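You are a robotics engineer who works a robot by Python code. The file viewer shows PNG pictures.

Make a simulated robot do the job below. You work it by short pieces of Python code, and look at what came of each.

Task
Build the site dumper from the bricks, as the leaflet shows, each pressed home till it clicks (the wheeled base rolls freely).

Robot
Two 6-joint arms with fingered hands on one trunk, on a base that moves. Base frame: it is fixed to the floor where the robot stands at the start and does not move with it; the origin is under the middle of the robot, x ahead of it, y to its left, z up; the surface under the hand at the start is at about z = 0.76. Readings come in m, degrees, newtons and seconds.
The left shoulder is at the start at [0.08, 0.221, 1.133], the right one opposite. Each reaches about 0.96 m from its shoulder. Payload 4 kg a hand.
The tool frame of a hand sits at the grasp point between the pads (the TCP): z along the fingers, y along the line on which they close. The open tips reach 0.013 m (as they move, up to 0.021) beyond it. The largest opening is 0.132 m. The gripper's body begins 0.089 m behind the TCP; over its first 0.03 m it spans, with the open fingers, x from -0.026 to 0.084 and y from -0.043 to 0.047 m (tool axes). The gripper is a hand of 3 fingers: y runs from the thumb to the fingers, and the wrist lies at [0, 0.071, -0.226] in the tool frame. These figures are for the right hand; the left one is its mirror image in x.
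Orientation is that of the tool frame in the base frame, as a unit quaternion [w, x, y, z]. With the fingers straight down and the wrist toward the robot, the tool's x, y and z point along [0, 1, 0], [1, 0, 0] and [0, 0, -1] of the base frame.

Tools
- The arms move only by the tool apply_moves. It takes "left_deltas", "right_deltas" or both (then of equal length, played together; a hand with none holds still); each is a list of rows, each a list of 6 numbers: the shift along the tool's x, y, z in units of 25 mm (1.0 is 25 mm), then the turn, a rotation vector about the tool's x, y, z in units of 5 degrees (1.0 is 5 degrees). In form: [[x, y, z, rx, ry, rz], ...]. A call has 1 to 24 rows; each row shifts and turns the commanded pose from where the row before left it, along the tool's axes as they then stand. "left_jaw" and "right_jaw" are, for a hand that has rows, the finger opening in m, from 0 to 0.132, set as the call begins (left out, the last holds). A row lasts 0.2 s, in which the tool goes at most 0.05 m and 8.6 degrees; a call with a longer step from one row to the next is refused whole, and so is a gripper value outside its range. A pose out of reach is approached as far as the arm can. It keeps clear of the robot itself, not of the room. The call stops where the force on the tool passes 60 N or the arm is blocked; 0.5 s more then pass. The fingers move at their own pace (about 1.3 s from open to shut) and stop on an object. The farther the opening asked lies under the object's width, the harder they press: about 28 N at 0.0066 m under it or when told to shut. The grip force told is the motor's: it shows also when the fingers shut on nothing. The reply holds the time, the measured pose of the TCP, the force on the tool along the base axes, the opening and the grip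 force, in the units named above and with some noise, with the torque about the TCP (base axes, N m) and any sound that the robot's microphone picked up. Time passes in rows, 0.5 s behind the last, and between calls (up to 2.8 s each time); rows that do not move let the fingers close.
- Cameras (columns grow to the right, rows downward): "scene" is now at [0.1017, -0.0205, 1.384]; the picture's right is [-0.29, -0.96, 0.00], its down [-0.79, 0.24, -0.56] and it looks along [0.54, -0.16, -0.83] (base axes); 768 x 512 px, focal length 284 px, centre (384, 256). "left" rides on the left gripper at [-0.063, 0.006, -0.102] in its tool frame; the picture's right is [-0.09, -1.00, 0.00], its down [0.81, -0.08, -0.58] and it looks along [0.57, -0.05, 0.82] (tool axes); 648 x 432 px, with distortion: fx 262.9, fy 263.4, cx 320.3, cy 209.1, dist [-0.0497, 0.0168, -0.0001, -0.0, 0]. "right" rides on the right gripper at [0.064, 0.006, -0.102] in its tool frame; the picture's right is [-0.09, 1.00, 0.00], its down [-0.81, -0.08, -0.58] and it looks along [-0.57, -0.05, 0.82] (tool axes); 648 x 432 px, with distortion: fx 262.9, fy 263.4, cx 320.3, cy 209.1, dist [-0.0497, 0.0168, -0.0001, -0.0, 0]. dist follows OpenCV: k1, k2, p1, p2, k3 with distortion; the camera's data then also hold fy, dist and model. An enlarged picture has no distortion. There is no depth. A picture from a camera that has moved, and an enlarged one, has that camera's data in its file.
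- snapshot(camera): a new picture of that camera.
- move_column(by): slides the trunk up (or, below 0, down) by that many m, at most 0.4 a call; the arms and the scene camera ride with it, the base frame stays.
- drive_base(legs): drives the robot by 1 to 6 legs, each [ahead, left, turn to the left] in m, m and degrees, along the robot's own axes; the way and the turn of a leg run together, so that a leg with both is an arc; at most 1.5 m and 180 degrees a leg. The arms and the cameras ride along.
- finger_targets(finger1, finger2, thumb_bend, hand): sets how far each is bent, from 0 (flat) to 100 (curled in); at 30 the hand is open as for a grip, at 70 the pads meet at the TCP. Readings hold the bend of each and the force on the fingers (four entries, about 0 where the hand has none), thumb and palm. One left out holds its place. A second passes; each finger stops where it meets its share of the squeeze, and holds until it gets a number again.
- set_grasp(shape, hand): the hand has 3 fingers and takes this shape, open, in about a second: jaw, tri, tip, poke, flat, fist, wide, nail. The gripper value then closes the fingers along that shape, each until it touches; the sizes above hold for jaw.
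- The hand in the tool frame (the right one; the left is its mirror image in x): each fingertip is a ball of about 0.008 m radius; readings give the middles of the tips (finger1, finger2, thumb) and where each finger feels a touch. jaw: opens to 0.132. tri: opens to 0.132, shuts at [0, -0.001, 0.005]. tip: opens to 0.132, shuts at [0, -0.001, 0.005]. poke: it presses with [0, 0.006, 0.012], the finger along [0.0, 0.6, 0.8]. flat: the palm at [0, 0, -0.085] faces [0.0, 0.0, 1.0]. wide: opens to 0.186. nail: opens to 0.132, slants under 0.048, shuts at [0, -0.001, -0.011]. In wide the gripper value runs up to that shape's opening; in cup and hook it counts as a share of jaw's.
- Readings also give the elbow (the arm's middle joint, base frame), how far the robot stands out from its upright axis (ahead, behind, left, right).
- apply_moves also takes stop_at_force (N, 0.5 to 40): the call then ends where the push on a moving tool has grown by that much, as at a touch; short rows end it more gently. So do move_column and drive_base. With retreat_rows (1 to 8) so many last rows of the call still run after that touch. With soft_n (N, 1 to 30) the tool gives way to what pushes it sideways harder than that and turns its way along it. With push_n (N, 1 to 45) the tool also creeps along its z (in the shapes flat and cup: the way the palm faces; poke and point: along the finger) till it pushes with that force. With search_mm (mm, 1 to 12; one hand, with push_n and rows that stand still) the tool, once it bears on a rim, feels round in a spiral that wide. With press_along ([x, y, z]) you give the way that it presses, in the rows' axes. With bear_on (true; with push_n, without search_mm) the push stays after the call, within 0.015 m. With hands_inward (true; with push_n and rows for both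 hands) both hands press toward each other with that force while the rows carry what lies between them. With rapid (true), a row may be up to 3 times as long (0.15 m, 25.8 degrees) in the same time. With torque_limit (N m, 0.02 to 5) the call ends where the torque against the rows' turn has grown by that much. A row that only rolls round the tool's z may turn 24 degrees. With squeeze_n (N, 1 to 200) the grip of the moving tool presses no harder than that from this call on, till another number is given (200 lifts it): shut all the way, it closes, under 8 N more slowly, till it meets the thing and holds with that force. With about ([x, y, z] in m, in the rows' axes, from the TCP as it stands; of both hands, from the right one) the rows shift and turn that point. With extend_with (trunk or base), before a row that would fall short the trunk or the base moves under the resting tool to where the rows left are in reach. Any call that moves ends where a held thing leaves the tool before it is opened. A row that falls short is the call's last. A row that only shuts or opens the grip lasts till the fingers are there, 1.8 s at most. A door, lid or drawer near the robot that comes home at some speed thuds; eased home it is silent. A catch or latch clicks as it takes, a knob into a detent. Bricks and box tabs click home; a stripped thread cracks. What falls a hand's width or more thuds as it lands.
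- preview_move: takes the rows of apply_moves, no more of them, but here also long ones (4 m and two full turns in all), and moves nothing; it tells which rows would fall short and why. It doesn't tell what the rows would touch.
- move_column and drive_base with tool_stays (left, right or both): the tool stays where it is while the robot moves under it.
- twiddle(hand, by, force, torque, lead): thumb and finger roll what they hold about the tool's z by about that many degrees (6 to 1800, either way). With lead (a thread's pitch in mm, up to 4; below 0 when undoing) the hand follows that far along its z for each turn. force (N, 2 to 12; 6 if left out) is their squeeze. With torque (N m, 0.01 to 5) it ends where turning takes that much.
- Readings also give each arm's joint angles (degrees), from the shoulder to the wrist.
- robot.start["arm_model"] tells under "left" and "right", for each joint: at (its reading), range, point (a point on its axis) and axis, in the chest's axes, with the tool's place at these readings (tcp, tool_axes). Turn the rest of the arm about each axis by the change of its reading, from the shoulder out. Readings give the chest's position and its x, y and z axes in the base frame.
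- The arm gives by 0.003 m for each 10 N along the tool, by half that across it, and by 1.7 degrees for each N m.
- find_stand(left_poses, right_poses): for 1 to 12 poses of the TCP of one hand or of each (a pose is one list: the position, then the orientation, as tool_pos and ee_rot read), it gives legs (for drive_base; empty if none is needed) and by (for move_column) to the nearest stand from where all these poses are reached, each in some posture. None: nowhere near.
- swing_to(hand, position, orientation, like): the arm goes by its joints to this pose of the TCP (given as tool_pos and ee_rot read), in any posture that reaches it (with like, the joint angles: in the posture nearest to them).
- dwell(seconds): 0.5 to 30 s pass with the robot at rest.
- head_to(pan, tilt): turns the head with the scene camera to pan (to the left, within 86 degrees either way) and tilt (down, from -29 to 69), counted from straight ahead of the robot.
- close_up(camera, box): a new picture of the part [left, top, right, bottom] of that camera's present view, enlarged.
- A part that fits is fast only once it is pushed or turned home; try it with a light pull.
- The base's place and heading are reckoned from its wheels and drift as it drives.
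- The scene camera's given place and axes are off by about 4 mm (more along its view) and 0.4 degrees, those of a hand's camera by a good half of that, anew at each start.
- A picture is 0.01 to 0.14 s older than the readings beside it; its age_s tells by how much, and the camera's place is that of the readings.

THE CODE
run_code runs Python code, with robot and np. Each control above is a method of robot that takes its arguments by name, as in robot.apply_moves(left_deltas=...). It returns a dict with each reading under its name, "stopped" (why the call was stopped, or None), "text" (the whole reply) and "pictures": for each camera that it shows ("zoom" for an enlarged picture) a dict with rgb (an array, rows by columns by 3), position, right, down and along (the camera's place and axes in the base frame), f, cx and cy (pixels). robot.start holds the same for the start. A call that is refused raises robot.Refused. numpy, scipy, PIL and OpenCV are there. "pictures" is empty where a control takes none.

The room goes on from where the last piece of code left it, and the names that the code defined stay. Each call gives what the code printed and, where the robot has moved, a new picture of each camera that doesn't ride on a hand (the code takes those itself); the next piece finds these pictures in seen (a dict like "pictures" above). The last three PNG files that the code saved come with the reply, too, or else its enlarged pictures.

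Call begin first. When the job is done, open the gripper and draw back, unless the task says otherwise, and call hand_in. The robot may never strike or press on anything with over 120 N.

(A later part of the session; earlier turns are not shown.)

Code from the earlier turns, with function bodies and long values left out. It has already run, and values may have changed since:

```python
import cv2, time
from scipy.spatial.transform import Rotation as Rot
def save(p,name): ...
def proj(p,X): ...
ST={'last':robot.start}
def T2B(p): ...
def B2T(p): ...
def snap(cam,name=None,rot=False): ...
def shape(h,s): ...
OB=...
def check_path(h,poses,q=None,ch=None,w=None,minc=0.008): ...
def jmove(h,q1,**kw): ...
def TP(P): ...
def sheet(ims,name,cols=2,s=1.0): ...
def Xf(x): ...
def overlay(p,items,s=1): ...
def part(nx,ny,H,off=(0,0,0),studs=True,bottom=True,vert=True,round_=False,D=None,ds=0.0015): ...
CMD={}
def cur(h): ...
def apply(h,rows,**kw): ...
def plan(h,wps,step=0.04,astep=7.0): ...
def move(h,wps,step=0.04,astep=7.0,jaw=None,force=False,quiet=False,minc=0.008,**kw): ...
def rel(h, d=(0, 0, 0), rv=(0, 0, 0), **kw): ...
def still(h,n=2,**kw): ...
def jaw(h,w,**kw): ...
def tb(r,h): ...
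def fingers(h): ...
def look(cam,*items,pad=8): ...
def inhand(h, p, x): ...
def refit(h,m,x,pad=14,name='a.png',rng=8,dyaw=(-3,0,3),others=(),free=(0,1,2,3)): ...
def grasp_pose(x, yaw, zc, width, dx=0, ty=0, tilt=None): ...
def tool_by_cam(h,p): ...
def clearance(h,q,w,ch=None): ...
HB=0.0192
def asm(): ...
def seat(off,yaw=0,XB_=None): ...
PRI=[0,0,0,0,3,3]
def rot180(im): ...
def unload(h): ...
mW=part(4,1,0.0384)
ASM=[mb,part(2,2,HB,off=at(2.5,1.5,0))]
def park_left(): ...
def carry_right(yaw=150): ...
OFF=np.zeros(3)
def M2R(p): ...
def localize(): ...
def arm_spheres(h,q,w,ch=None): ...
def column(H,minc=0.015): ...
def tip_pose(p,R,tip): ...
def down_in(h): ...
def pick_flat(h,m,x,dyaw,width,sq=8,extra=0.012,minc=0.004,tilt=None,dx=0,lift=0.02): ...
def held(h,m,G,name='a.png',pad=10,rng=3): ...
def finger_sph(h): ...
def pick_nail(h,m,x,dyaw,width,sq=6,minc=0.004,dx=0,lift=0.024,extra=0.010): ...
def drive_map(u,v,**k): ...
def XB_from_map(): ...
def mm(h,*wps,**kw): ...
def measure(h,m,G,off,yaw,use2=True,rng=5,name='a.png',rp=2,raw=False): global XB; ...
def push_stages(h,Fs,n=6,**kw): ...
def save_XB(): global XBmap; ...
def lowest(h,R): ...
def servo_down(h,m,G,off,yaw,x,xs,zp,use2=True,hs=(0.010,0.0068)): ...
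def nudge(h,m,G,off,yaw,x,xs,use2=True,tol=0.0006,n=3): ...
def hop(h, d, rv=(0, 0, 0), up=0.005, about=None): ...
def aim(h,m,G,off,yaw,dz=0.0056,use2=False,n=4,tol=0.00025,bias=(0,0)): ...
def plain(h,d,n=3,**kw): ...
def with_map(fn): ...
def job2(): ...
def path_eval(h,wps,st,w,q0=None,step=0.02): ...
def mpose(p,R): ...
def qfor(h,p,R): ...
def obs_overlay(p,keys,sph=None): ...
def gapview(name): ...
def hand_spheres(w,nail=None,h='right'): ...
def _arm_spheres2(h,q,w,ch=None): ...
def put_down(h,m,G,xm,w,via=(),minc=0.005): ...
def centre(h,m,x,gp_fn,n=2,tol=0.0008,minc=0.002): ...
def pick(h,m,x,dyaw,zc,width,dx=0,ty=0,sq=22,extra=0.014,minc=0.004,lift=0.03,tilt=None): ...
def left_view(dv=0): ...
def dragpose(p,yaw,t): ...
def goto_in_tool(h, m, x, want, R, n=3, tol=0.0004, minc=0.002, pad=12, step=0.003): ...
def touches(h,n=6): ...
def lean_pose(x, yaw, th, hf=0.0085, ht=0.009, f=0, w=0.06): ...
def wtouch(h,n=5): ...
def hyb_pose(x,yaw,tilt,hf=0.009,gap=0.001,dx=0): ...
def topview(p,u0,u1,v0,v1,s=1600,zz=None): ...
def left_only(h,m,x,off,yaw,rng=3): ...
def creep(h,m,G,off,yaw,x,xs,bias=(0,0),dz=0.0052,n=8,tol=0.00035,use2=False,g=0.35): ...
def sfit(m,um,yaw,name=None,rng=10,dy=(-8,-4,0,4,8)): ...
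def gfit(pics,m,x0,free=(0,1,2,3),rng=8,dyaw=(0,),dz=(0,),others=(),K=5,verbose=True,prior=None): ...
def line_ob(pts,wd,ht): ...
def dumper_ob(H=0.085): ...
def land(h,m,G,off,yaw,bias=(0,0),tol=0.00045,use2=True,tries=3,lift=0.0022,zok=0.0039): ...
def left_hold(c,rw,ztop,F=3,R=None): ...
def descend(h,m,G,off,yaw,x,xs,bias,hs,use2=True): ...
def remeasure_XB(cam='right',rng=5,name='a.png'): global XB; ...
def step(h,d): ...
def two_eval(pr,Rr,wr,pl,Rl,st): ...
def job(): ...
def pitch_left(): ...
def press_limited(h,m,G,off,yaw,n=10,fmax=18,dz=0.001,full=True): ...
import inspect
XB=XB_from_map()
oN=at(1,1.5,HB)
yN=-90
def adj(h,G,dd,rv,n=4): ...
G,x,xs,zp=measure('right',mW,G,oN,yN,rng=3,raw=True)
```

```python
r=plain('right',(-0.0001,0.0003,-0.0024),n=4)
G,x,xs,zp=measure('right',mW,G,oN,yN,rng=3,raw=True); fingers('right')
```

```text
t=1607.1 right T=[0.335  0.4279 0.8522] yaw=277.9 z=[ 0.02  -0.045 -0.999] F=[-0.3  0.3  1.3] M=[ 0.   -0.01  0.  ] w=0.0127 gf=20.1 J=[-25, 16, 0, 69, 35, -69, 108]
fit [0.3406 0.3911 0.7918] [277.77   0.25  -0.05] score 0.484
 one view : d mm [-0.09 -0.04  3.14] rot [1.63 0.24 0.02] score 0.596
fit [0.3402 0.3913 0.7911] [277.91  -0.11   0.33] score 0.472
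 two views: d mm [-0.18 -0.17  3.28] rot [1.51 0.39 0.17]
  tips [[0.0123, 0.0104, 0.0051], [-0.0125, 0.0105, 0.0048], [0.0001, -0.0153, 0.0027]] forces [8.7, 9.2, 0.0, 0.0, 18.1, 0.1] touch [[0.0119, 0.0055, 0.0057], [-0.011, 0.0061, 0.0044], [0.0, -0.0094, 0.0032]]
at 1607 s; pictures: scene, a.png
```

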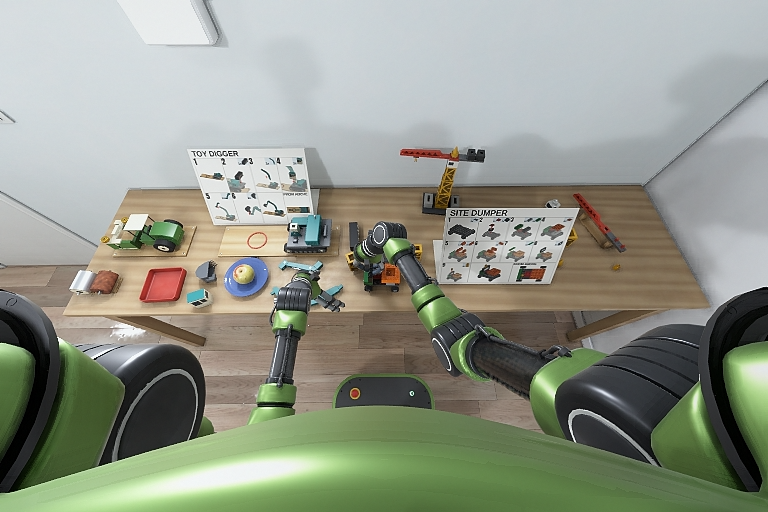

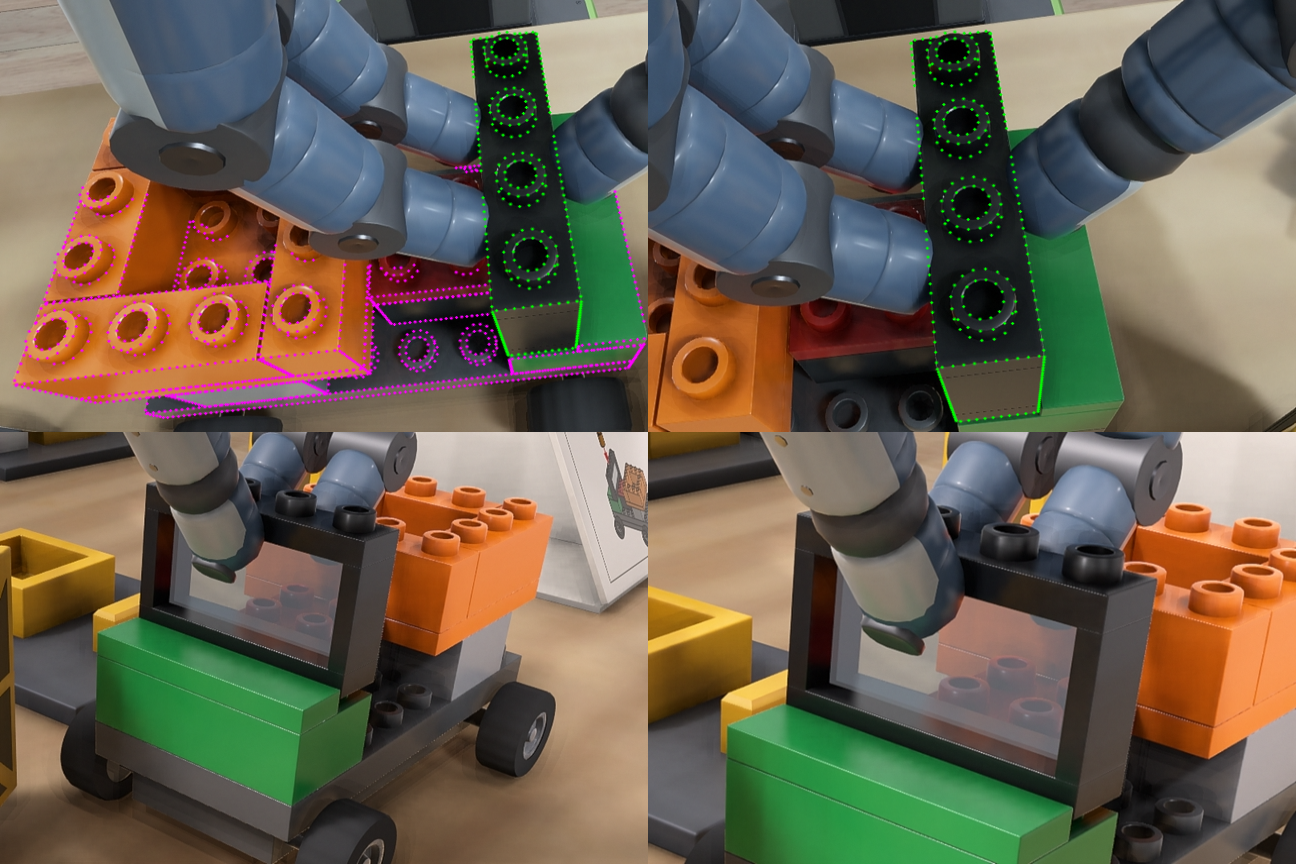

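```python
r=plain('right',(0,0.0005,-0.0004),n=2)
r=push_stages('right',[5],n=5)
print(r['text'][-300:])
G,x,xs,zp=measure('right',mW,G,oN,yN,rng=3,raw=True)
```

```text
t=1608.2 right T=[0.335  0.4282 0.8517] yaw=277.9 z=[ 0.019 -0.043 -0.999] F=[-0.4 -0.   2. ] M=[0.01 0.02 0.02] w=0.0129 gf=19.9 J=[-25, 16, 0, 68, 35, -69, 108]
t=1609.4 right T=[0.3346 0.4283 0.8515] yaw=277.9 z=[ 0.019 -0.043 -0.999] F=[-1.4 -0.5  4. ] M=[-0.    0.01 -0.04] w=0.013 gf=19.9 J=[-25, 16, 0, 68, 35, -69, 108]
  tips [[0.0123, 0.0104, 0.0051], [-0.0125, 0.0105, 0.0048], [0.0001, -0.0153, 0.0027]] forces [9.9, 9.7, 0.1, 0.1, 19.6, 0.1] touch [[0.0121, 0.0063, 0.0043], [-0.0101, 0.006, 0.0033], [0.0001, -0.009, 0.0025]]
 -110.0]
trunk travel left (down, up): [-0.752, 0.088]
robot x, y, heading: [-0.0812, 0.3384, -6.6]
stands out: [0.606, 0.29, 0.295, 0.315]
chest position: [-0.0785, 0.3376, 1.5011]
chest axes: [[0.9935, -0.1137, -0.0013], [0.1137, 0.9935, -0.0005], [0.0013, 0.0003, 1.0]]
head pan, tilt: [0.0, 62.0]
fit [0.3396 0.3917 0.7918] [277.75   0.19   0.1 ] score 0.484
 one view : d mm [-0.08 -0.01  2.82] rot [1.5  0.37 0.04] score 0.597
fit [0.3401 0.3924 0.7911] [277.91  -0.09   0.34] score 0.469
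 two views: d mm [-0.14 -0.14  2.96] rot [1.35 0.5  0.18]
at 1609 s; pictures: scene, a.png
```

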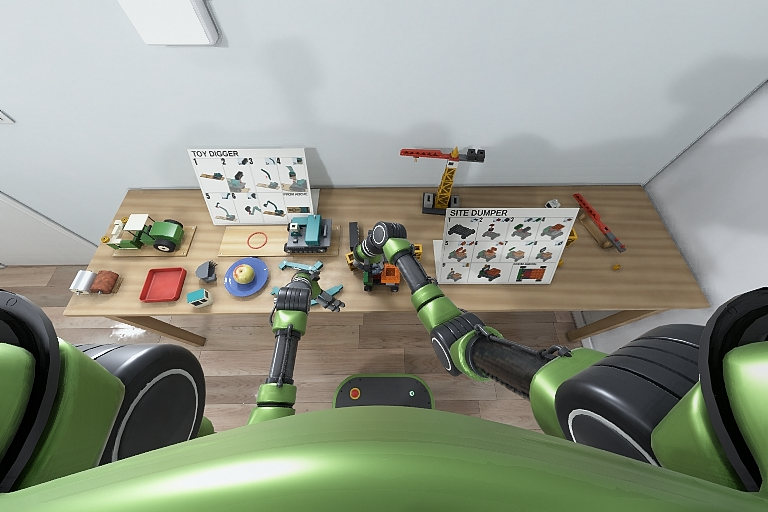

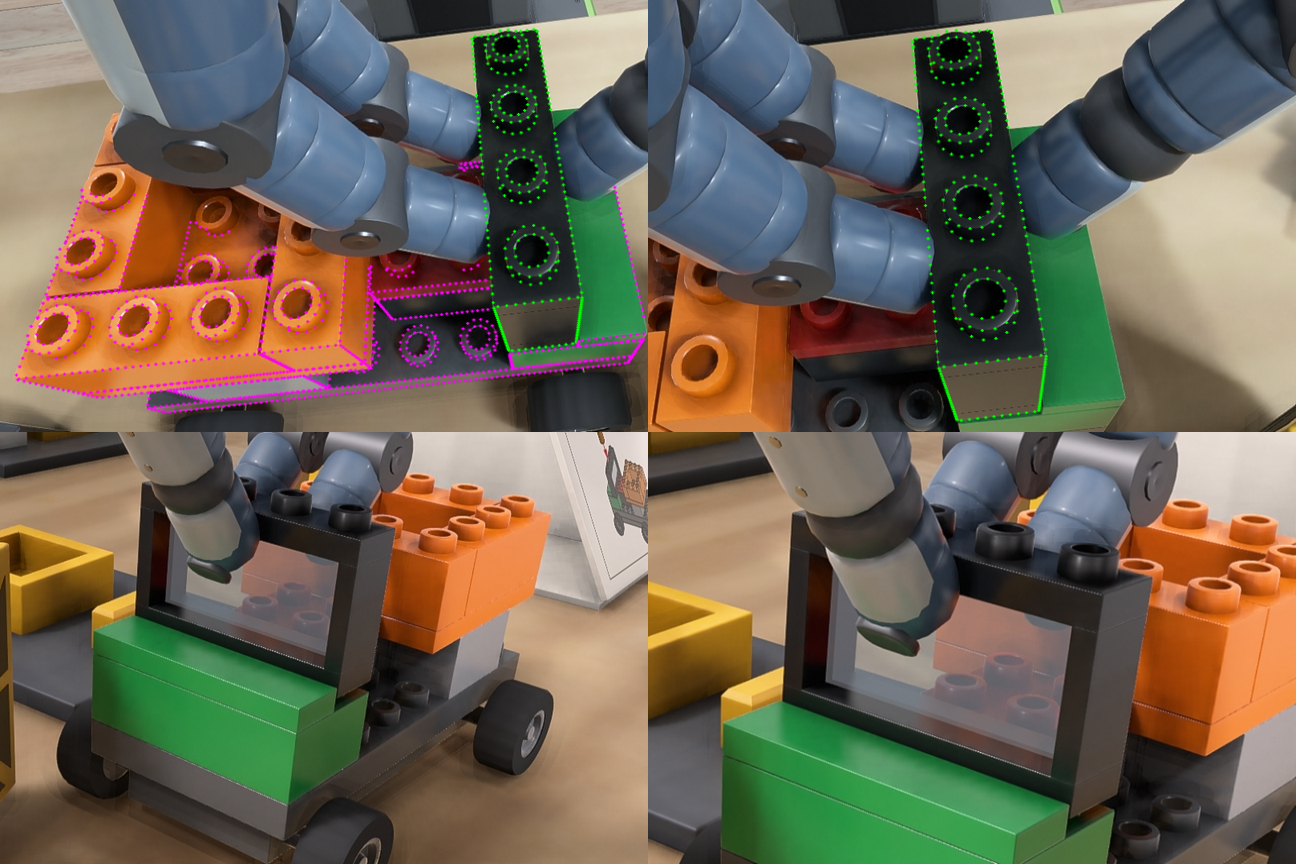

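```python
r=jaw('right',0.0,squeeze_n=28); tb(r,'right'); fingers('right')
r=push_stages('right',[18],n=16)
print([l for l in r['text'].split('\n') if 'sound' in l or 'click' in l or 'heard' in l])
G,x,xs,zp=measure('right',mW,G,oN,yN,rng=4,rp=4,raw=True)
```

```text
t=1609.9 right T=[0.3346 0.4283 0.8513] yaw=277.9 z=[ 0.019 -0.043 -0.999] F=[0.2 0.1 3.1] M=[ 0.05 -0.03 -0.01] w=0.0131 gf=28.0 J=[-25, 16, 0, 68, 35, -69, 108]
  tips [[0.0123, 0.0104, 0.0051], [-0.0125, 0.0105, 0.0048], [0.0001, -0.0153, 0.0027]] forces [13.2, 12.6, 0.1, 0.0, 25.8, 0.0] touch [[0.0116, 0.0064, 0.004], [-0.011, 0.0057, 0.0045], [0.0001, -0.0085, 0.0029]]
t=1613.6 right T=[0.3341 0.43   0.8327] yaw=277.9 z=[ 0.022 -0.045 -0.999] F=[-2.9 -0.8  7.6] M=[-0.04  0.04  0.01] w=0.0096 gf=27.4 J=[-25, 17, 0, 64, 36, -66, 106] >> heard: click
  tips [[0.0123, 0.0047, 0.0021], [-0.0121, 0.0054, 0.002], [0.0004, -0.0086, -0.0001]] forces [10.9, 11.1, 0.0, 0.0, 22.0, 0.1] touch [[0.0105, 0.0003, 0.0019], [-0.0119, 0.0001, 0.0017], [0.0001, -0.0018, 0.0005]]
['heard: click']
fit [0.3395 0.3915 0.7909] [278.05   0.18   0.1 ] score 0.468
 one view : d mm [ -3.65  -0.96 -17.76] rot [ 1.92 -2.22  0.  ] score 0.343
fit [0.3392 0.3908 0.7912] [278.32  -0.17   0.3 ] score 0.459
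 two views: d mm [ -4.19  -1.09 -17.76] rot [ 1.72 -1.6  -0.08]
at 1614 s; pictures: scene, a.png
```

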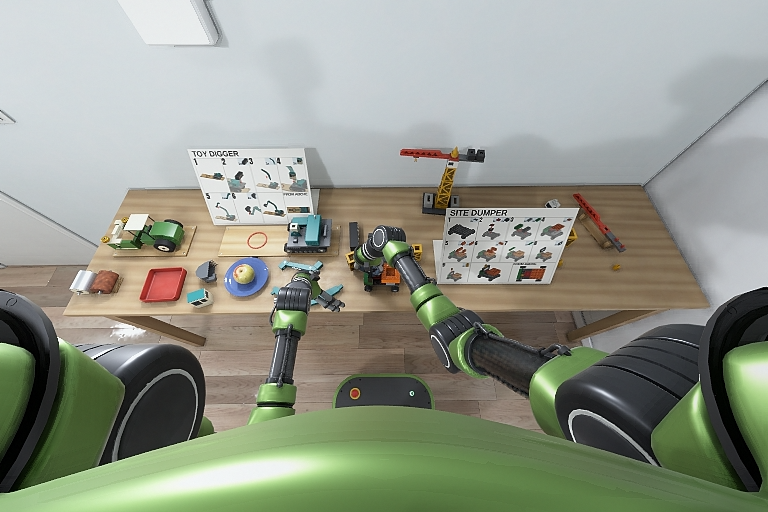

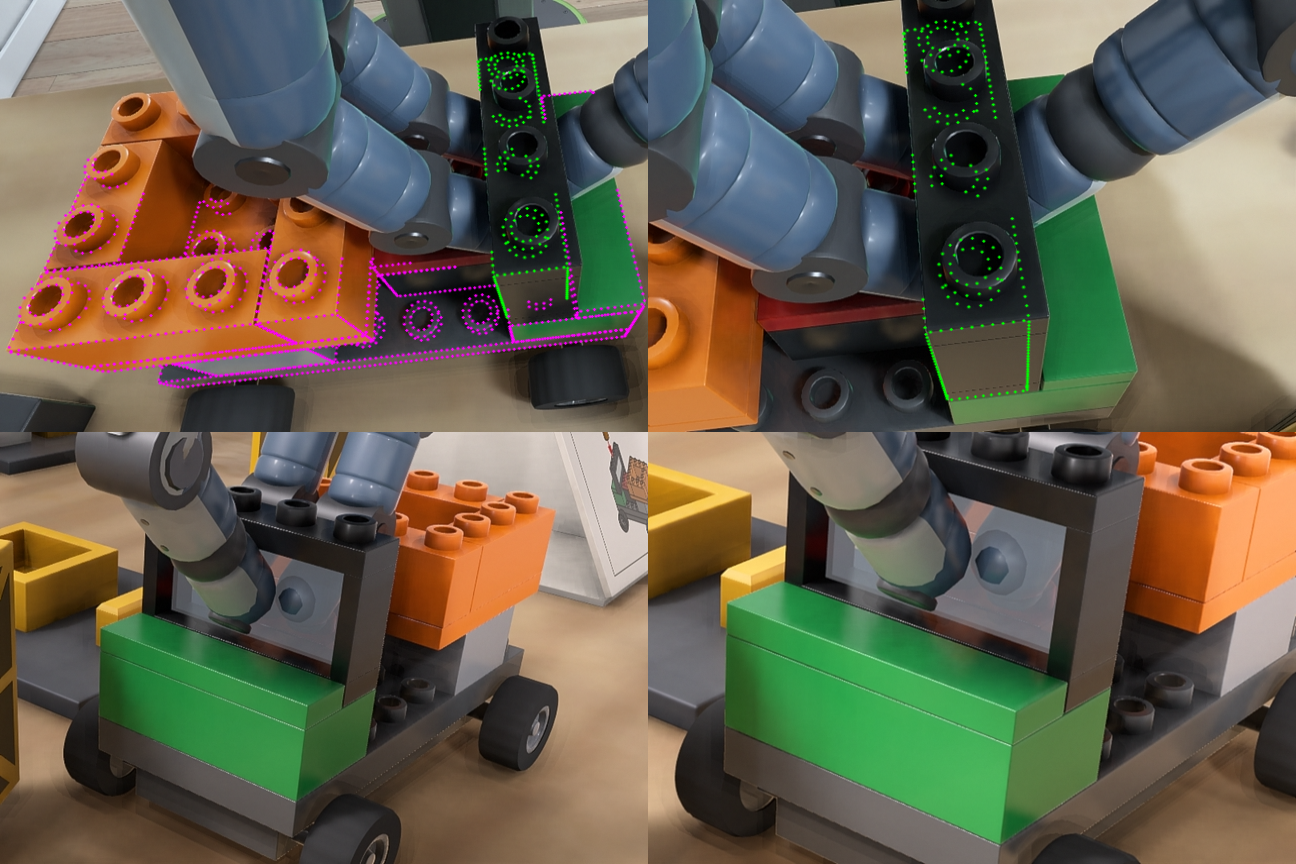

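```python
CMD.pop('right',None)
unload('right')
r=jaw('right',0.012); r=still('right',1); tb(r,'right'); fingers('right')
CMD.pop('right',None)
r=plain('right',(0,0,0.005),n=3,stop_at_force=3); fingers('right')
r=jaw('right',0.024); r=still('right',1); tb(r,'right'); fingers('right')
a=look('left',(asm(),XB),pad=20); b=snap('right'); sheet([rot180(a['rgb']),rot180(b['rgb'])],'a.png',2)
```

```text
t=1614.9 right T=[0.3337 0.4281 0.8317] yaw=277.9 z=[ 0.02  -0.045 -0.999] F=[-1.1 -0.3  1.6] M=[-0.03 -0.01  0.  ] w=0.0093 gf=27.8 J=[-25, 17, 0, 64, 36, -66, 106]
t=1616.1 right T=[0.3365 0.4265 0.833 ] yaw=277.9 z=[ 0.02  -0.045 -0.999] F=[ 0.1 -0.1  2.2] M=[ 0.01 -0.01 -0.03] w=0.0118 gf=0.2 J=[-25, 17, 0, 64, 36, -66, 106]
  tips [[0.0118, 0.0071, 0.003], [-0.012, 0.0073, 0.0025], [0.0, -0.0099, 0.0008]] forces [0.7, 0.6, 0.0, 0.0, 1.5, 0.1] touch [[0.0124, 0.0007, 0.002], [-0.0106, -0.0002, 0.0019], [-0.0012, -0.0019, 0.0015]]
t=1617.5 right T=[0.3348 0.4283 0.8367] yaw=277.9 z=[ 0.02  -0.045 -0.999] F=[ 0.7 -0.1 -0.5] M=[ 0.02  0.01 -0.04] w=0.0124 gf=0.1 J=[-25, 17, 0, 65, 36, -67, 106]
  tips [[0.0115, 0.0058, 0.0028], [-0.012, 0.0073, 0.0025], [-0.0001, -0.0107, -0.0003]] forces [0.9, 1.1, 0.0, 0.0, 2.0, 0.0] touch [[0.0112, 0.0007, 0.002], [-0.012, -0.0002, 0.0026], [0.0001, -0.0024, 0.001]]
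t=1618.8 right T=[0.3349 0.4284 0.837 ] yaw=277.9 z=[ 0.02  -0.045 -0.999] F=[0.2 0.2 0.4] M=[ 0.01 -0.01  0.  ] w=0.0243 gf=0.0 J=[-25, 17, 0, 65, 36, -67, 106]
  tips [[0.0115, 0.0209, 0.0051], [-0.0126, 0.0196, 0.0049], [0.0, -0.0211, 0.0042]] forces [0.1, 0.1, 0.0, 0.0, 0.0, 0.1] touch None
at 1619 s; pictures: scene, a.png
```

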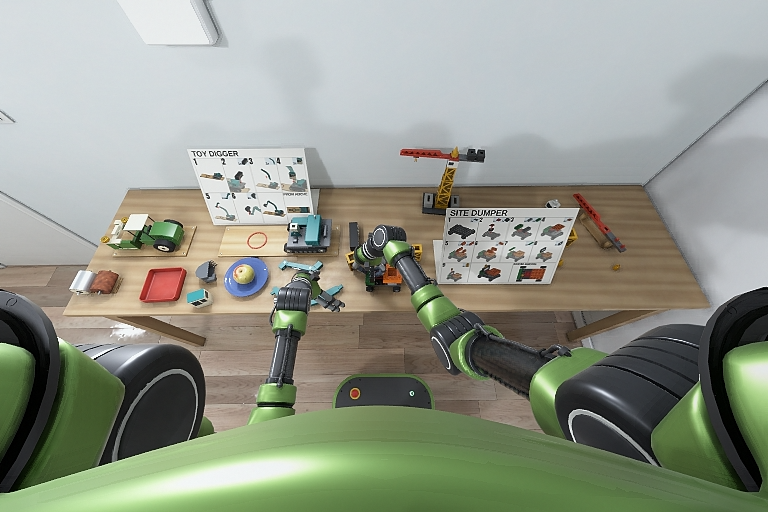

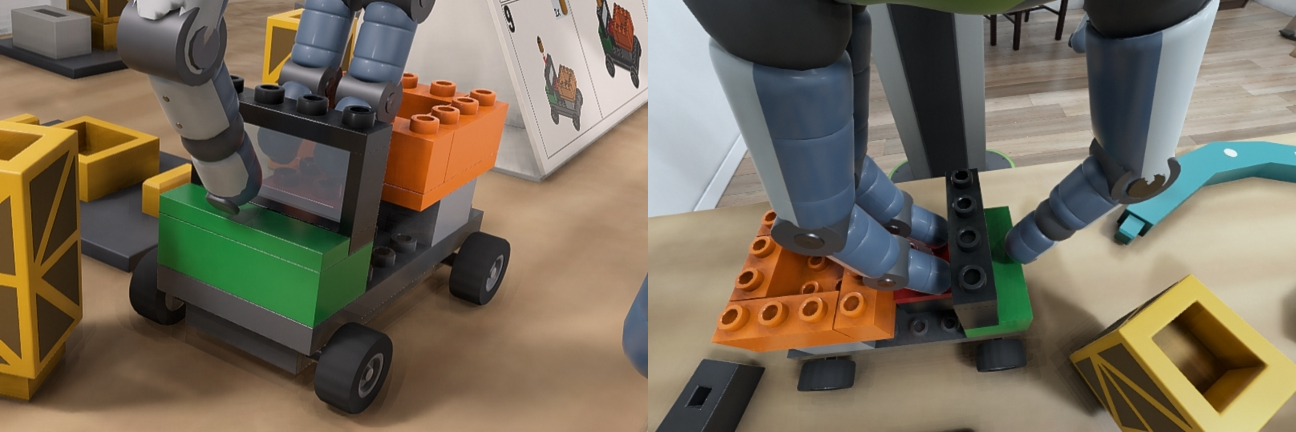

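```python
ASM.append(part(1,4,0.0384,off=oN))
A=asm(); za=look('right',(A,XB),pad=6); XB=gfit([za],A,np.r_[XB[:4],0,0]+[0.001,-0.005,0,0,0,0],free=range(6),rng=8,prior=PRI,K=4)
xs=seat(oN,yN); Gs=inhand('right',za,xs); t,Rw=Xf(xs); print(Gs[0], Gs[0]+Gs[1][:,2]*0.035)
save(dict(rgb=rot180(overlay(za,[(A,XB)]))),'a.png')
```

```text
fit [0.3393 0.3855 0.7922] [278.38   0.52   0.09] score 0.492
[0.0002 0.003  0.0255] [ 0.0007  0.005  -0.0094]
at 1619 s; pictures: a.png
```

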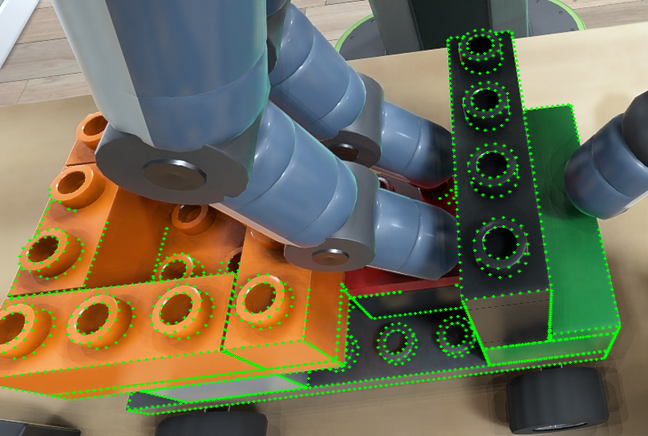

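```python
e=np.array([np.cos(np.radians(XB[3])),np.sin(np.radians(XB[3])),0])
r=plain('right',e*0.002+[0,0,0.004],n=3,stop_at_force=2.5); fingers('right')
r=plain('right',e*0.002+[0,0,0.005],n=3,stop_at_force=2.5); fingers('right')
r=plain('right',np.array([0,0,0.02]),n=8,stop_at_force=2.5); fingers('right')
r=rel('right',(0,0,0.04),step=0.01,minc=0.002); r=still('right')
remeasure_XB('right',rng=6)
a=look('left',(asm(),XB),pad=6); save(dict(rgb=rot180(a['rgb'])),'b.png')
```

```text
t=1620.0 right T=[0.3342 0.4251 0.842 ] yaw=277.9 z=[ 0.02  -0.045 -0.999] F=[ 0.2 -0.  -0.5] M=[-0.   -0.03  0.03] w=0.0243 gf=0.1 J=[-25, 16, 0, 67, 36, -68, 107]
  tips [[0.0115, 0.0209, 0.0051], [-0.0126, 0.0196, 0.0049], [0.0, -0.0211, 0.0042]] forces [0.0, 0.0, 0.0, 0.0, 0.0, 0.0] touch None
t=1621.2 right T=[0.3368 0.4237 0.8462] yaw=277.9 z=[ 0.02  -0.045 -0.999] F=[-0.6 -0.3  0.2] M=[ 0.01  0.   -0.02] w=0.0243 gf=0.0 J=[-25, 16, 0, 68, 35, -69, 107]
  tips [[0.0115, 0.0209, 0.0051], [-0.0126, 0.0196, 0.0049], [0.0, -0.0211, 0.0042]] forces [0.1, 0.1, 0.0, 0.0, 0.1, 0.0] touch None
t=1623.4 right T=[0.3353 0.4243 0.8649] yaw=277.9 z=[ 0.02  -0.045 -0.999] F=[-0.3  1.  -0.6] M=[-0.02  0.01  0.  ] w=0.0243 gf=0.1 J=[-25, 15, 0, 72, 35, -72, 109]
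  tips [[0.0115, 0.0209, 0.0051], [-0.0126, 0.0196, 0.0049], [0.0, -0.0211, 0.0042]] forces [0.0, 0.1, 0.1, 0.0, 0.1, 0.1] touch None
t=1624.9 right T=[0.3337 0.4254 0.9067] yaw=277.9 z=[ 0.02  -0.045 -0.999] F=[ 0.2 -0.1 -0.6] M=[-0.02 -0.01 -0.01] w=0.0243 gf=0.0 J=[-25, 15, 0, 80, 34, -77, 114]
fit [0.3385 0.3855 0.7911] [278.41   0.62   0.17] score 0.518
XBmap [  0.3663   0.3121   0.7911 269.1981   0.       0.    ]
at 1625 s; pictures: scene, a.png, b.png
```

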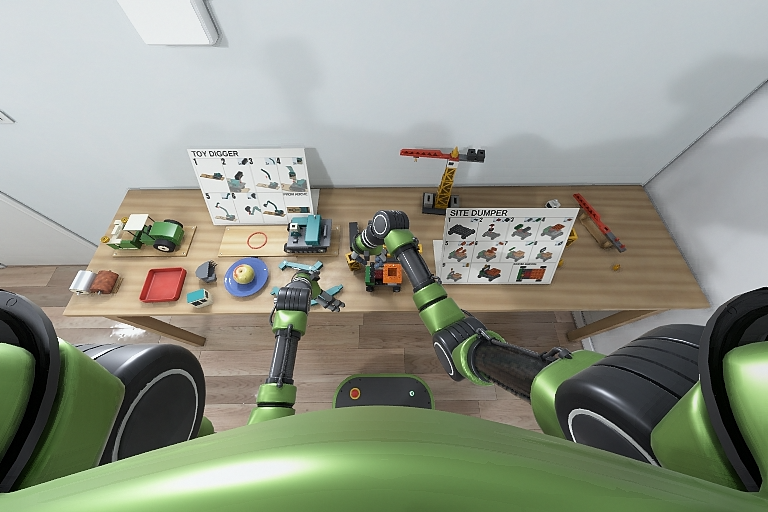

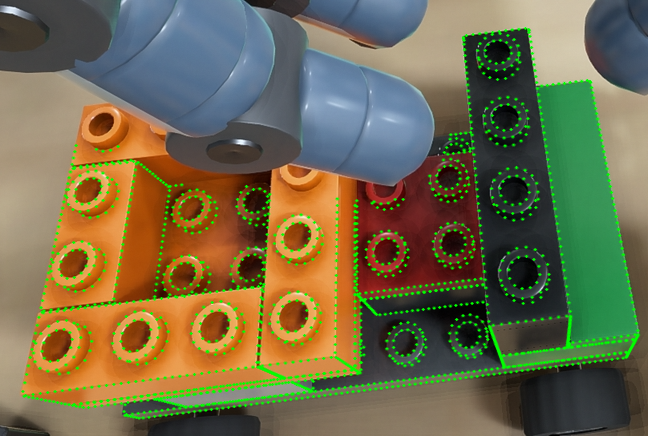

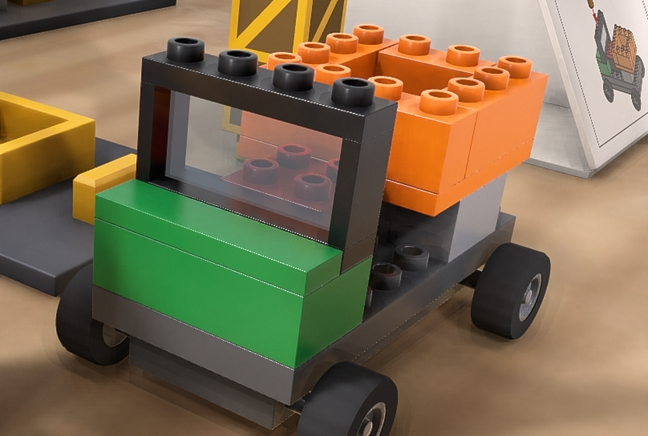

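```python
dumper_ob(0.098)
r=park_left()
r=mm('right',(0.366,0.30,1.0,270))
r=jmove('right',np.array([-14,8,0,105,-25,-92,-145.]))
r=mm('right',(0.30,0.19,1.10,150))
r=column(1.54)
r=carry_right(160)
r=drive_map(-0.12,-0.40)
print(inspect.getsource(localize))
```

```text
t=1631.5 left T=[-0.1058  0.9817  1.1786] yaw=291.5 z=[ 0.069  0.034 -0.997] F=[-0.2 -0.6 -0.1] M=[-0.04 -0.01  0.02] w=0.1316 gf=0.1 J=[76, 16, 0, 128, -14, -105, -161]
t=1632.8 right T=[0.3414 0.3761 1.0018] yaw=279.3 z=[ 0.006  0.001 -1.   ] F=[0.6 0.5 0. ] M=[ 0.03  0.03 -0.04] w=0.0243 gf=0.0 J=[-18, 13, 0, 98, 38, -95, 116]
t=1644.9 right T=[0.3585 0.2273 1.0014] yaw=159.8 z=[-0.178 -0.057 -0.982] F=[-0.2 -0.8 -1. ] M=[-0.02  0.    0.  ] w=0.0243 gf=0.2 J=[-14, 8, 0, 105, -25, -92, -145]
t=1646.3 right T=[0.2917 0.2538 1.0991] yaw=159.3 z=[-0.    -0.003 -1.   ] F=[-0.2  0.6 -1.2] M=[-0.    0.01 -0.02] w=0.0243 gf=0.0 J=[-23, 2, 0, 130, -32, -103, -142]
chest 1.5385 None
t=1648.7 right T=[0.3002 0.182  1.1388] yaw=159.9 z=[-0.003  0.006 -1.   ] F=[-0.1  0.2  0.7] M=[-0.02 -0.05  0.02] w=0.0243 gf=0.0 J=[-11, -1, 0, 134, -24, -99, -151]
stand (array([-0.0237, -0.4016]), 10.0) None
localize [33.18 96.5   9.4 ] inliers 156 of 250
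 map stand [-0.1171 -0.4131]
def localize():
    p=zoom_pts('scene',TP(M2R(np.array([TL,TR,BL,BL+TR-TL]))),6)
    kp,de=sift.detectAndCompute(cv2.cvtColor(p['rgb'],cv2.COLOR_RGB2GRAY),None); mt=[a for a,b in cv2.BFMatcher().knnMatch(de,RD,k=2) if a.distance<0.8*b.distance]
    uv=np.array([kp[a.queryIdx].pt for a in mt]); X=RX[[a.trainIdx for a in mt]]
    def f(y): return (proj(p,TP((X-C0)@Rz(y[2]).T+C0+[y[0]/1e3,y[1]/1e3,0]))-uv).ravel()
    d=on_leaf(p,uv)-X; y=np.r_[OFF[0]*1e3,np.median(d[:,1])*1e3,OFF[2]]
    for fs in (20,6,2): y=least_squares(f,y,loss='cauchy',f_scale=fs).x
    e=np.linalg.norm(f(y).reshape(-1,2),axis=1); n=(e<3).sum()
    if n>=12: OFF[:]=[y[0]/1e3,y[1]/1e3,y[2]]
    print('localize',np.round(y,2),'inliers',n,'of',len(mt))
at 1653 s; pictures: scene, 4754_zoom.png
```

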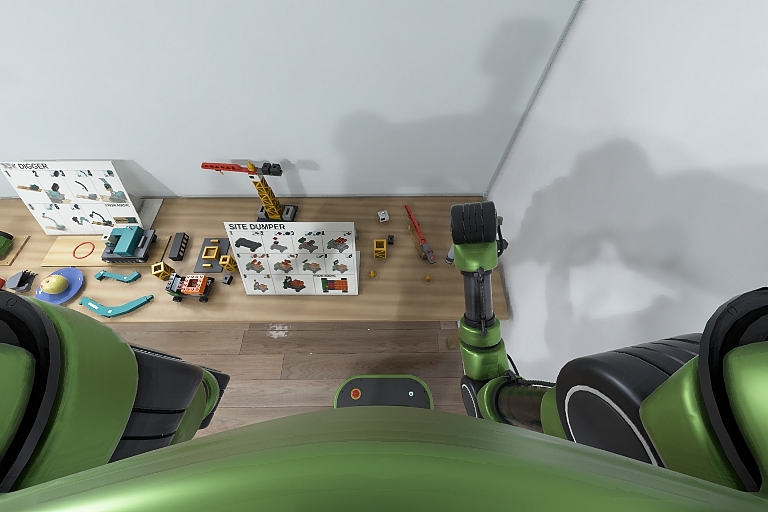

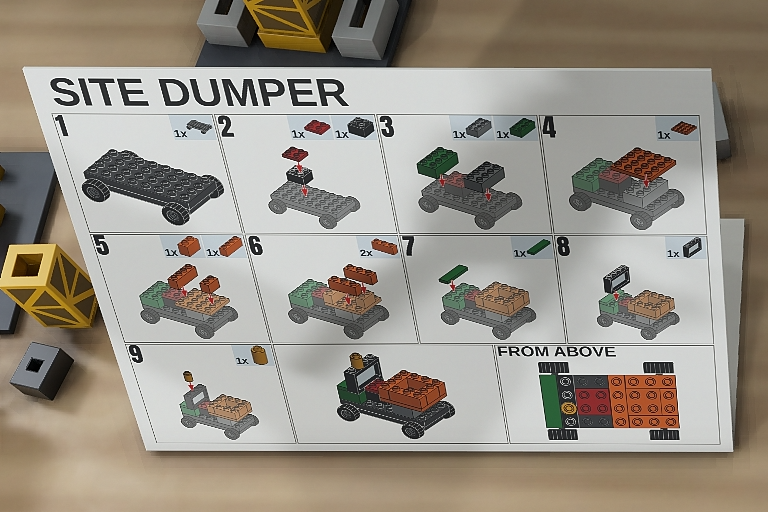

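```python
z=robot.close_up(camera='scene',box=[345,215,465,295])['pictures']['zoom']; save(z,'a.png')
mY=part(1,1,HB,round_=True)
xYm,im=sfit(mY,(0.41,-0.57),0,name='b.png',dy=(0,))
print(ST['last']['right_elbow'] if 'right_elbow' in ST['last'] else [k for k in ST['last']])
```

```text
fit [ 0.5323 -0.4722  0.7595] [24.36  0.    0.  ] score 0.539
 map [ 0.42   -0.5735  0.7595 14.9522]
[-0.0463, -0.6021, 1.1599]
at 1653 s; pictures: a.png, b.png
```

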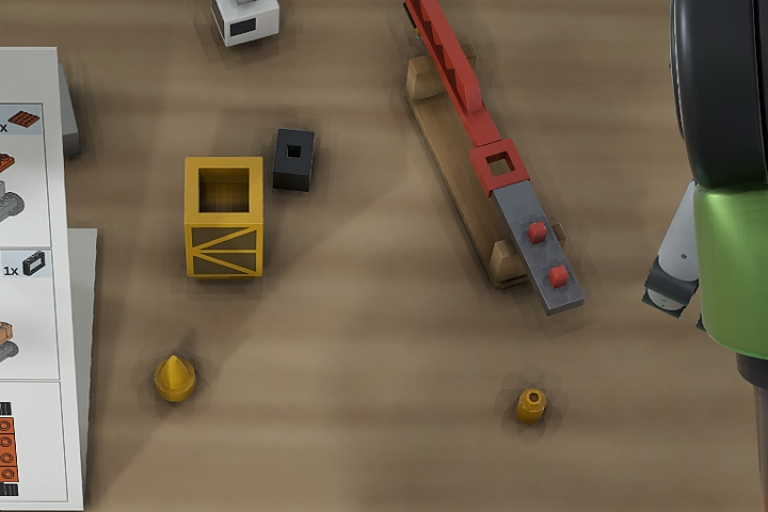

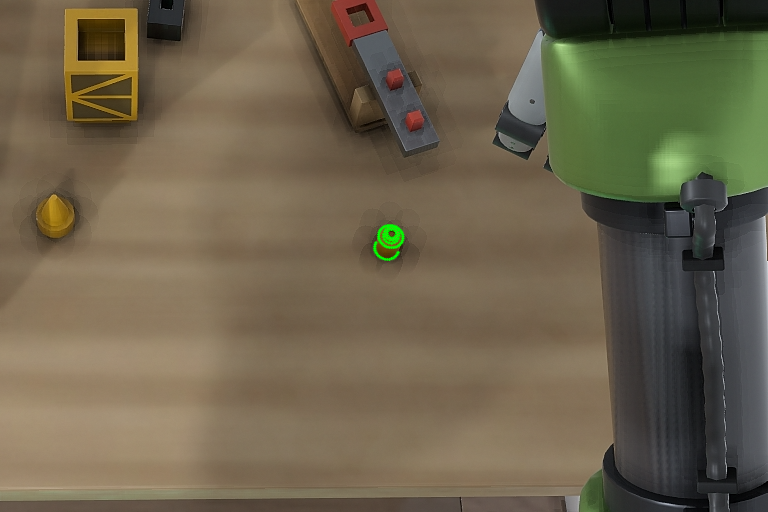

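```python
r=mm('right',(0.38,-0.55,1.0,160),(0.41,-0.5735,0.87,160)); r=still('right')
x=np.r_[M2R(xYm[:3]),0,0,0]
x,z=refit('right',mY,x,name='a.png',dyaw=(0,),free=(0,1,2)); save(dict(rgb=z['rgb']),'b.png')
for s in ('tri','jaw'):
    r=shape('right',s); r=jaw('right',0.0156); r=still('right',6); print(s); fingers('right')
snap('right','r.png',True)
```

```text
t=1655.1 right T=[ 0.5235 -0.4763  0.872 ] yaw=169.1 z=[-0.     0.003 -1.   ] F=[ 0.4 -0.5 -0.1] M=[-0.03  0.    0.  ] w=0.0242 gf=0.0 J=[-11, 2, 0, 83, -25, -52, -139]
fit [ 0.532  -0.4765  0.7586] [0. 0. 0.] score 0.567
tri
  tips [[0.0119, 0.0143, 0.0047], [-0.0121, 0.0148, 0.0056], [0.0, -0.017, 0.0039]] forces [0.0, 0.0, 0.1, 0.1, 0.0, 0.0] touch None
jaw
  tips [[0.0119, 0.0153, 0.0044], [-0.0124, 0.0151, 0.0052], [-0.0002, -0.0167, 0.004]] forces [0.0, 0.0, 0.0, 0.1, 0.0, 0.0] touch None
at 1665 s; pictures: scene, a.png, b.png, r.png
```

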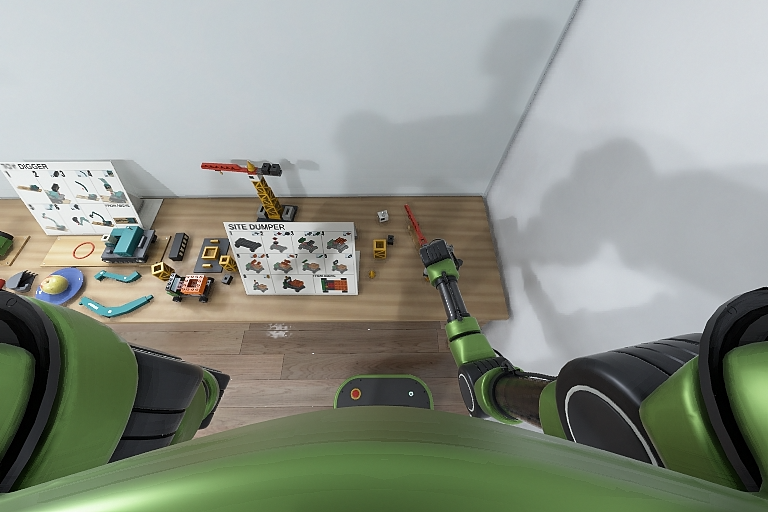

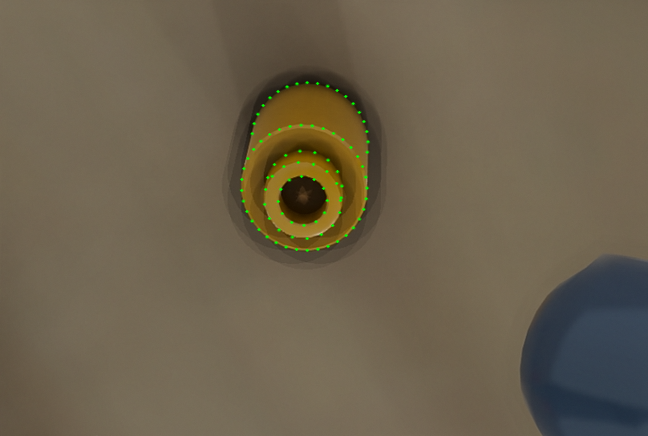

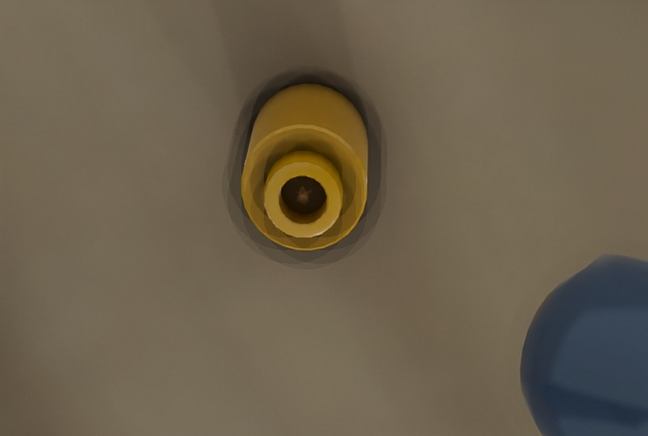

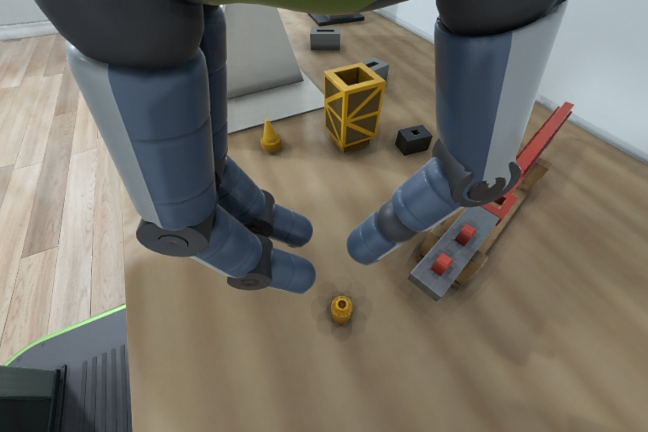

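```python
p=snap('right'); uv=proj(p,TP(M2R(OB['jib']))); im=p['rgb'].copy()
for a in uv: cv2.circle(im,(int(a[0]),int(a[1])),1,(0,255,0),-1)
save(dict(rgb=rot180(im)),'a.png')
for yaw in (100,115,130,145,160):
    gp,gR=grasp_pose(x,yaw+OFF[2],0.015,0.0105)
    rows,poses=plan('right',[(gp+[0,0,0.1],gR),(gp,gR)],0.02,7)
    print(yaw,check_path('right',poses,w=0.028,minc=0.002)[:2])
```

```text
100 (True, (28, ('jib', (0.023, 'hand'))))
115 (True, (36, ('jib', (0.011, 'hand'))))
130 (False, "clearance at 8/10 ('jib', (-0.001, 'hand'))")
145 (False, "clearance at 5/8 ('jib', (-0.005, 'hand'))")
160 (False, "clearance at 2/6 ('jib', (0.0, 'hand'))")
at 1665 s; pictures: a.png
```

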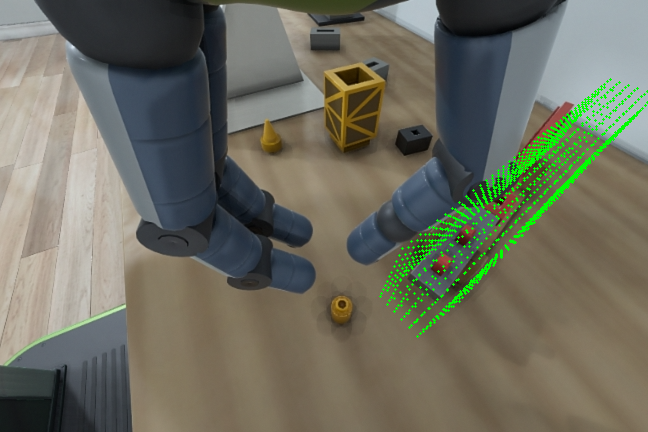

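```python
gp,gR=grasp_pose(x,102+OFF[2],0.015,0.0105)
rows,poses=plan('right',[(gp+[0,0,0.1],gR),(gp,gR)],0.02,7)
ok,info,q=check_path('right',poses,w=0.028,minc=0.002); print(ok,info,q); print(clearance('right',q,0.028,None))
```

```text
True (29, ('jib', (0.022, 'hand'))) [-12.5323  20.9698   0.      41.1488 -38.8134 -68.2574 -72.0903]
[('jib', (0.022, 'hand')), ('mast3', (0.126, 'hand')), ('cone', (0.149, 'hand')), ('rwall', (0.172, 'arm')), ('leaflet', (0.175, 'hand')), ('cab', (0.256, 'hand')), ('gcw2', (0.281, 'hand')), ('other arm', (0.321, '')), ('wall', (0.353, 'hand')), ('gcw1', (0.436, 'hand')), ('crane', (0.51, 'hand')), ('mast2', (0.67, 'hand')), ('dumper', (0.728, 'hand')), ('mast1', (0.904, 'hand')), ('cw', (0.908, 'hand')), ('boom', (0.957, 'hand')), ('digger', (1.014, 'hand')), ('stick', (1.032, 'hand')), ('dleaf', (1.125, 'hand')), ('apple', (1.288, 'hand'))]
at 1665 s; pictures: none, as the robot has not moved
```

```python
r=mm('right',(0.40,-0.5735,0.96,130))
r=column(1.49)
r=jaw('right',0.028); r=still('right',2)
def fnY(x):
    p,R=grasp_pose(x,102+OFF[2],0.0145,0.0105); return p-R[:,1]*0.0019,R
gp,gR=fnY(x)
r=move('right',[(gp+[0,0,0.10],gR),(gp+[0,0,0.035],gR)],step=0.02,minc=0.006); r=still('right')
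x,z=refit('right',mY,x,rng=6,dyaw=(0,),free=(0,1,2))
gp,gR=fnY(x); tp,tR=tool_by_cam('right',z); d=B2T(gp)-tp; p,R=cur('right'); tgt=np.r_[(p+T2B(d))[:2],gp[2]]; print(d)
r=move('right',[(tgt+[0,0,0.02],gR),(tgt,gR)],step=0.004,stop_at_force=3,minc=0.003)
r=still('right',1); x,z=refit('right',mY,x,rng=4,dyaw=(0,),free=(0,1,2)); gp,gR=fnY(x); tp,tR=tool_by_cam('right',z); print('err',np.round((B2T(gp)-tp)*1e3,1))
snap('right','r.png',True)
```

```text
t=1666.6 right T=[ 0.5133 -0.4764  0.9572] yaw=139.4 z=[-0.002  0.003 -1.   ] F=[-0.2  0.3  0.4] M=[ 0.01 -0.01 -0.02] w=0.0152 gf=0.2 J=[-15, 3, 0, 96, -36, -82, -115]
chest 1.4893 None
t=1671.2 right T=[ 0.5337 -0.48    0.8113] yaw=111.3 z=[-0.028  0.071 -0.997] F=[-0.4 -0.3  0.2] M=[-0.01  0.01  0.  ] w=0.0283 gf=0.1 J=[-12, 13, 0, 68, -36, -83, -84]
fit [ 0.5312 -0.476   0.7587] [0. 0. 0.] score 0.520
[-0.0018  0.0019 -0.0328]
t=1674.2 right T=[ 0.5301 -0.477   0.7777] yaw=111.3 z=[-0.028  0.071 -0.997] F=[-0.6  1.  -0.4] M=[ 0.04 -0.03 -0.01] w=0.0283 gf=0.1 J=[-12, 15, 0, 60, -36, -78, -80]
fit [ 0.5316 -0.4751  0.758 ] [0. 0. 0.] score 0.492
err [ 1.9  0.5 -0.1]
at 1674 s; pictures: scene, a.png, r.png
```

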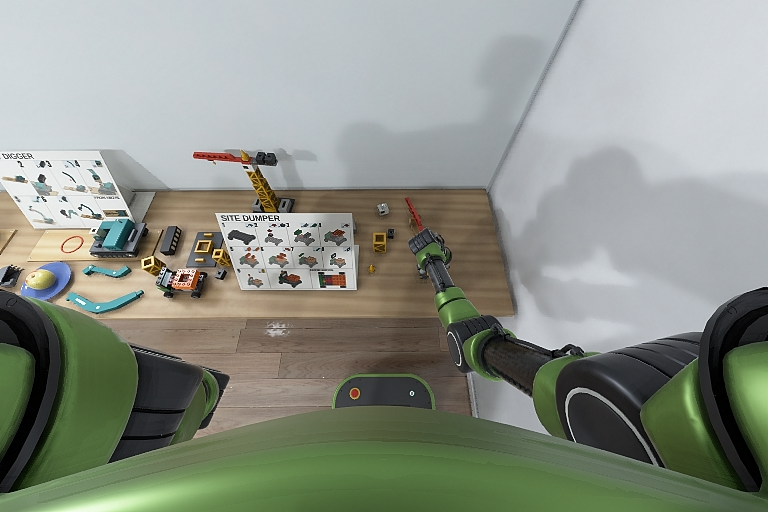

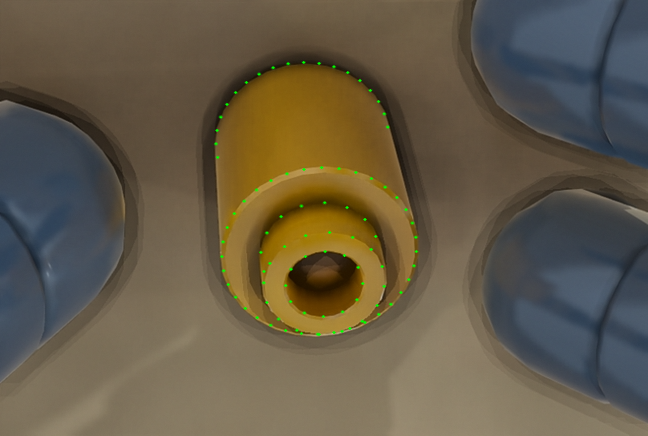

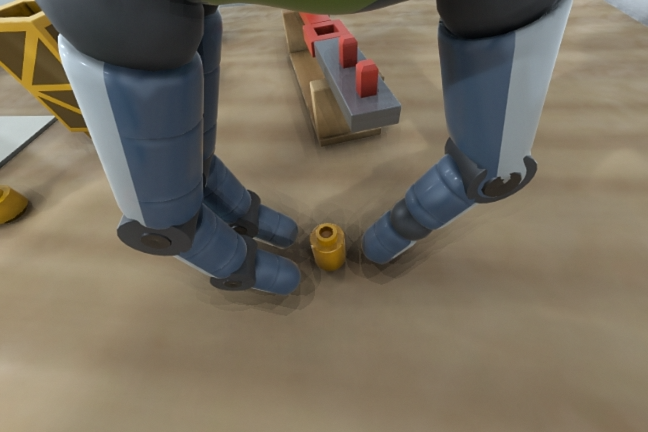

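```python
for k in range(3):
    d=B2T(gp)-tp
    if np.hypot(d[0],d[1])<0.0006: break
    r=plain('right',(d[0]*0.8,d[1]*0.8,0),n=2)
    x,z=refit('right',mY,x,rng=4,dyaw=(0,),free=(0,1,2),name=None); gp,gR=fnY(x); tp,tR=tool_by_cam('right',z); print('err',np.round((B2T(gp)-tp)*1e3,1))
r=jaw('right',0.0,squeeze_n=6); r=still('right',4); tb(r,'right'); fingers('right')
z=look('right',(mY,x)); save(z,'a.png')
```

```text
t=1675.3 right T=[ 0.5321 -0.4764  0.7782] yaw=111.3 z=[-0.028  0.071 -0.997] F=[0.1 0.  0. ] M=[-0.01 -0.01  0.  ] w=0.0283 gf=0.0 J=[-13, 15, 0, 59, -36, -78, -80]
fit [ 0.5327 -0.4764  0.758 ] [0. 0. 0.] score 0.510
err [ 0.2 -0.8  0.7]
t=1676.2 right T=[ 0.5322 -0.4777  0.7776] yaw=111.3 z=[-0.028  0.071 -0.997] F=[-0.5 -0.4 -0.4] M=[-0.02  0.    0.01] w=0.0283 gf=0.1 J=[-12, 15, 0, 59, -36, -78, -80]
fit [ 0.5317 -0.4755  0.7592] [0. 0. 0.] score 0.497
err [-0.1  0.4 -0.1]
t=1678.7 right T=[ 0.5323 -0.4775  0.778 ] yaw=111.3 z=[-0.028  0.071 -0.997] F=[ 0.6  0.3 -0.4] M=[-0.01  0.01  0.03] w=0.0057 gf=4.6 J=[-12, 15, 0, 59, -36, -78, -80]
  tips [[0.0124, 0.0097, 0.0044], [-0.0116, 0.0125, 0.006], [-0.0005, -0.0115, 0.0043]] forces [1.2, 3.2, 0.1, 0.0, 4.5, 0.0] touch [[0.0066, 0.0065, 0.0054], [-0.0072, 0.0098, 0.005], [-0.0002, -0.0032, 0.0046]]
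at 1679 s; pictures: scene, a.png
```

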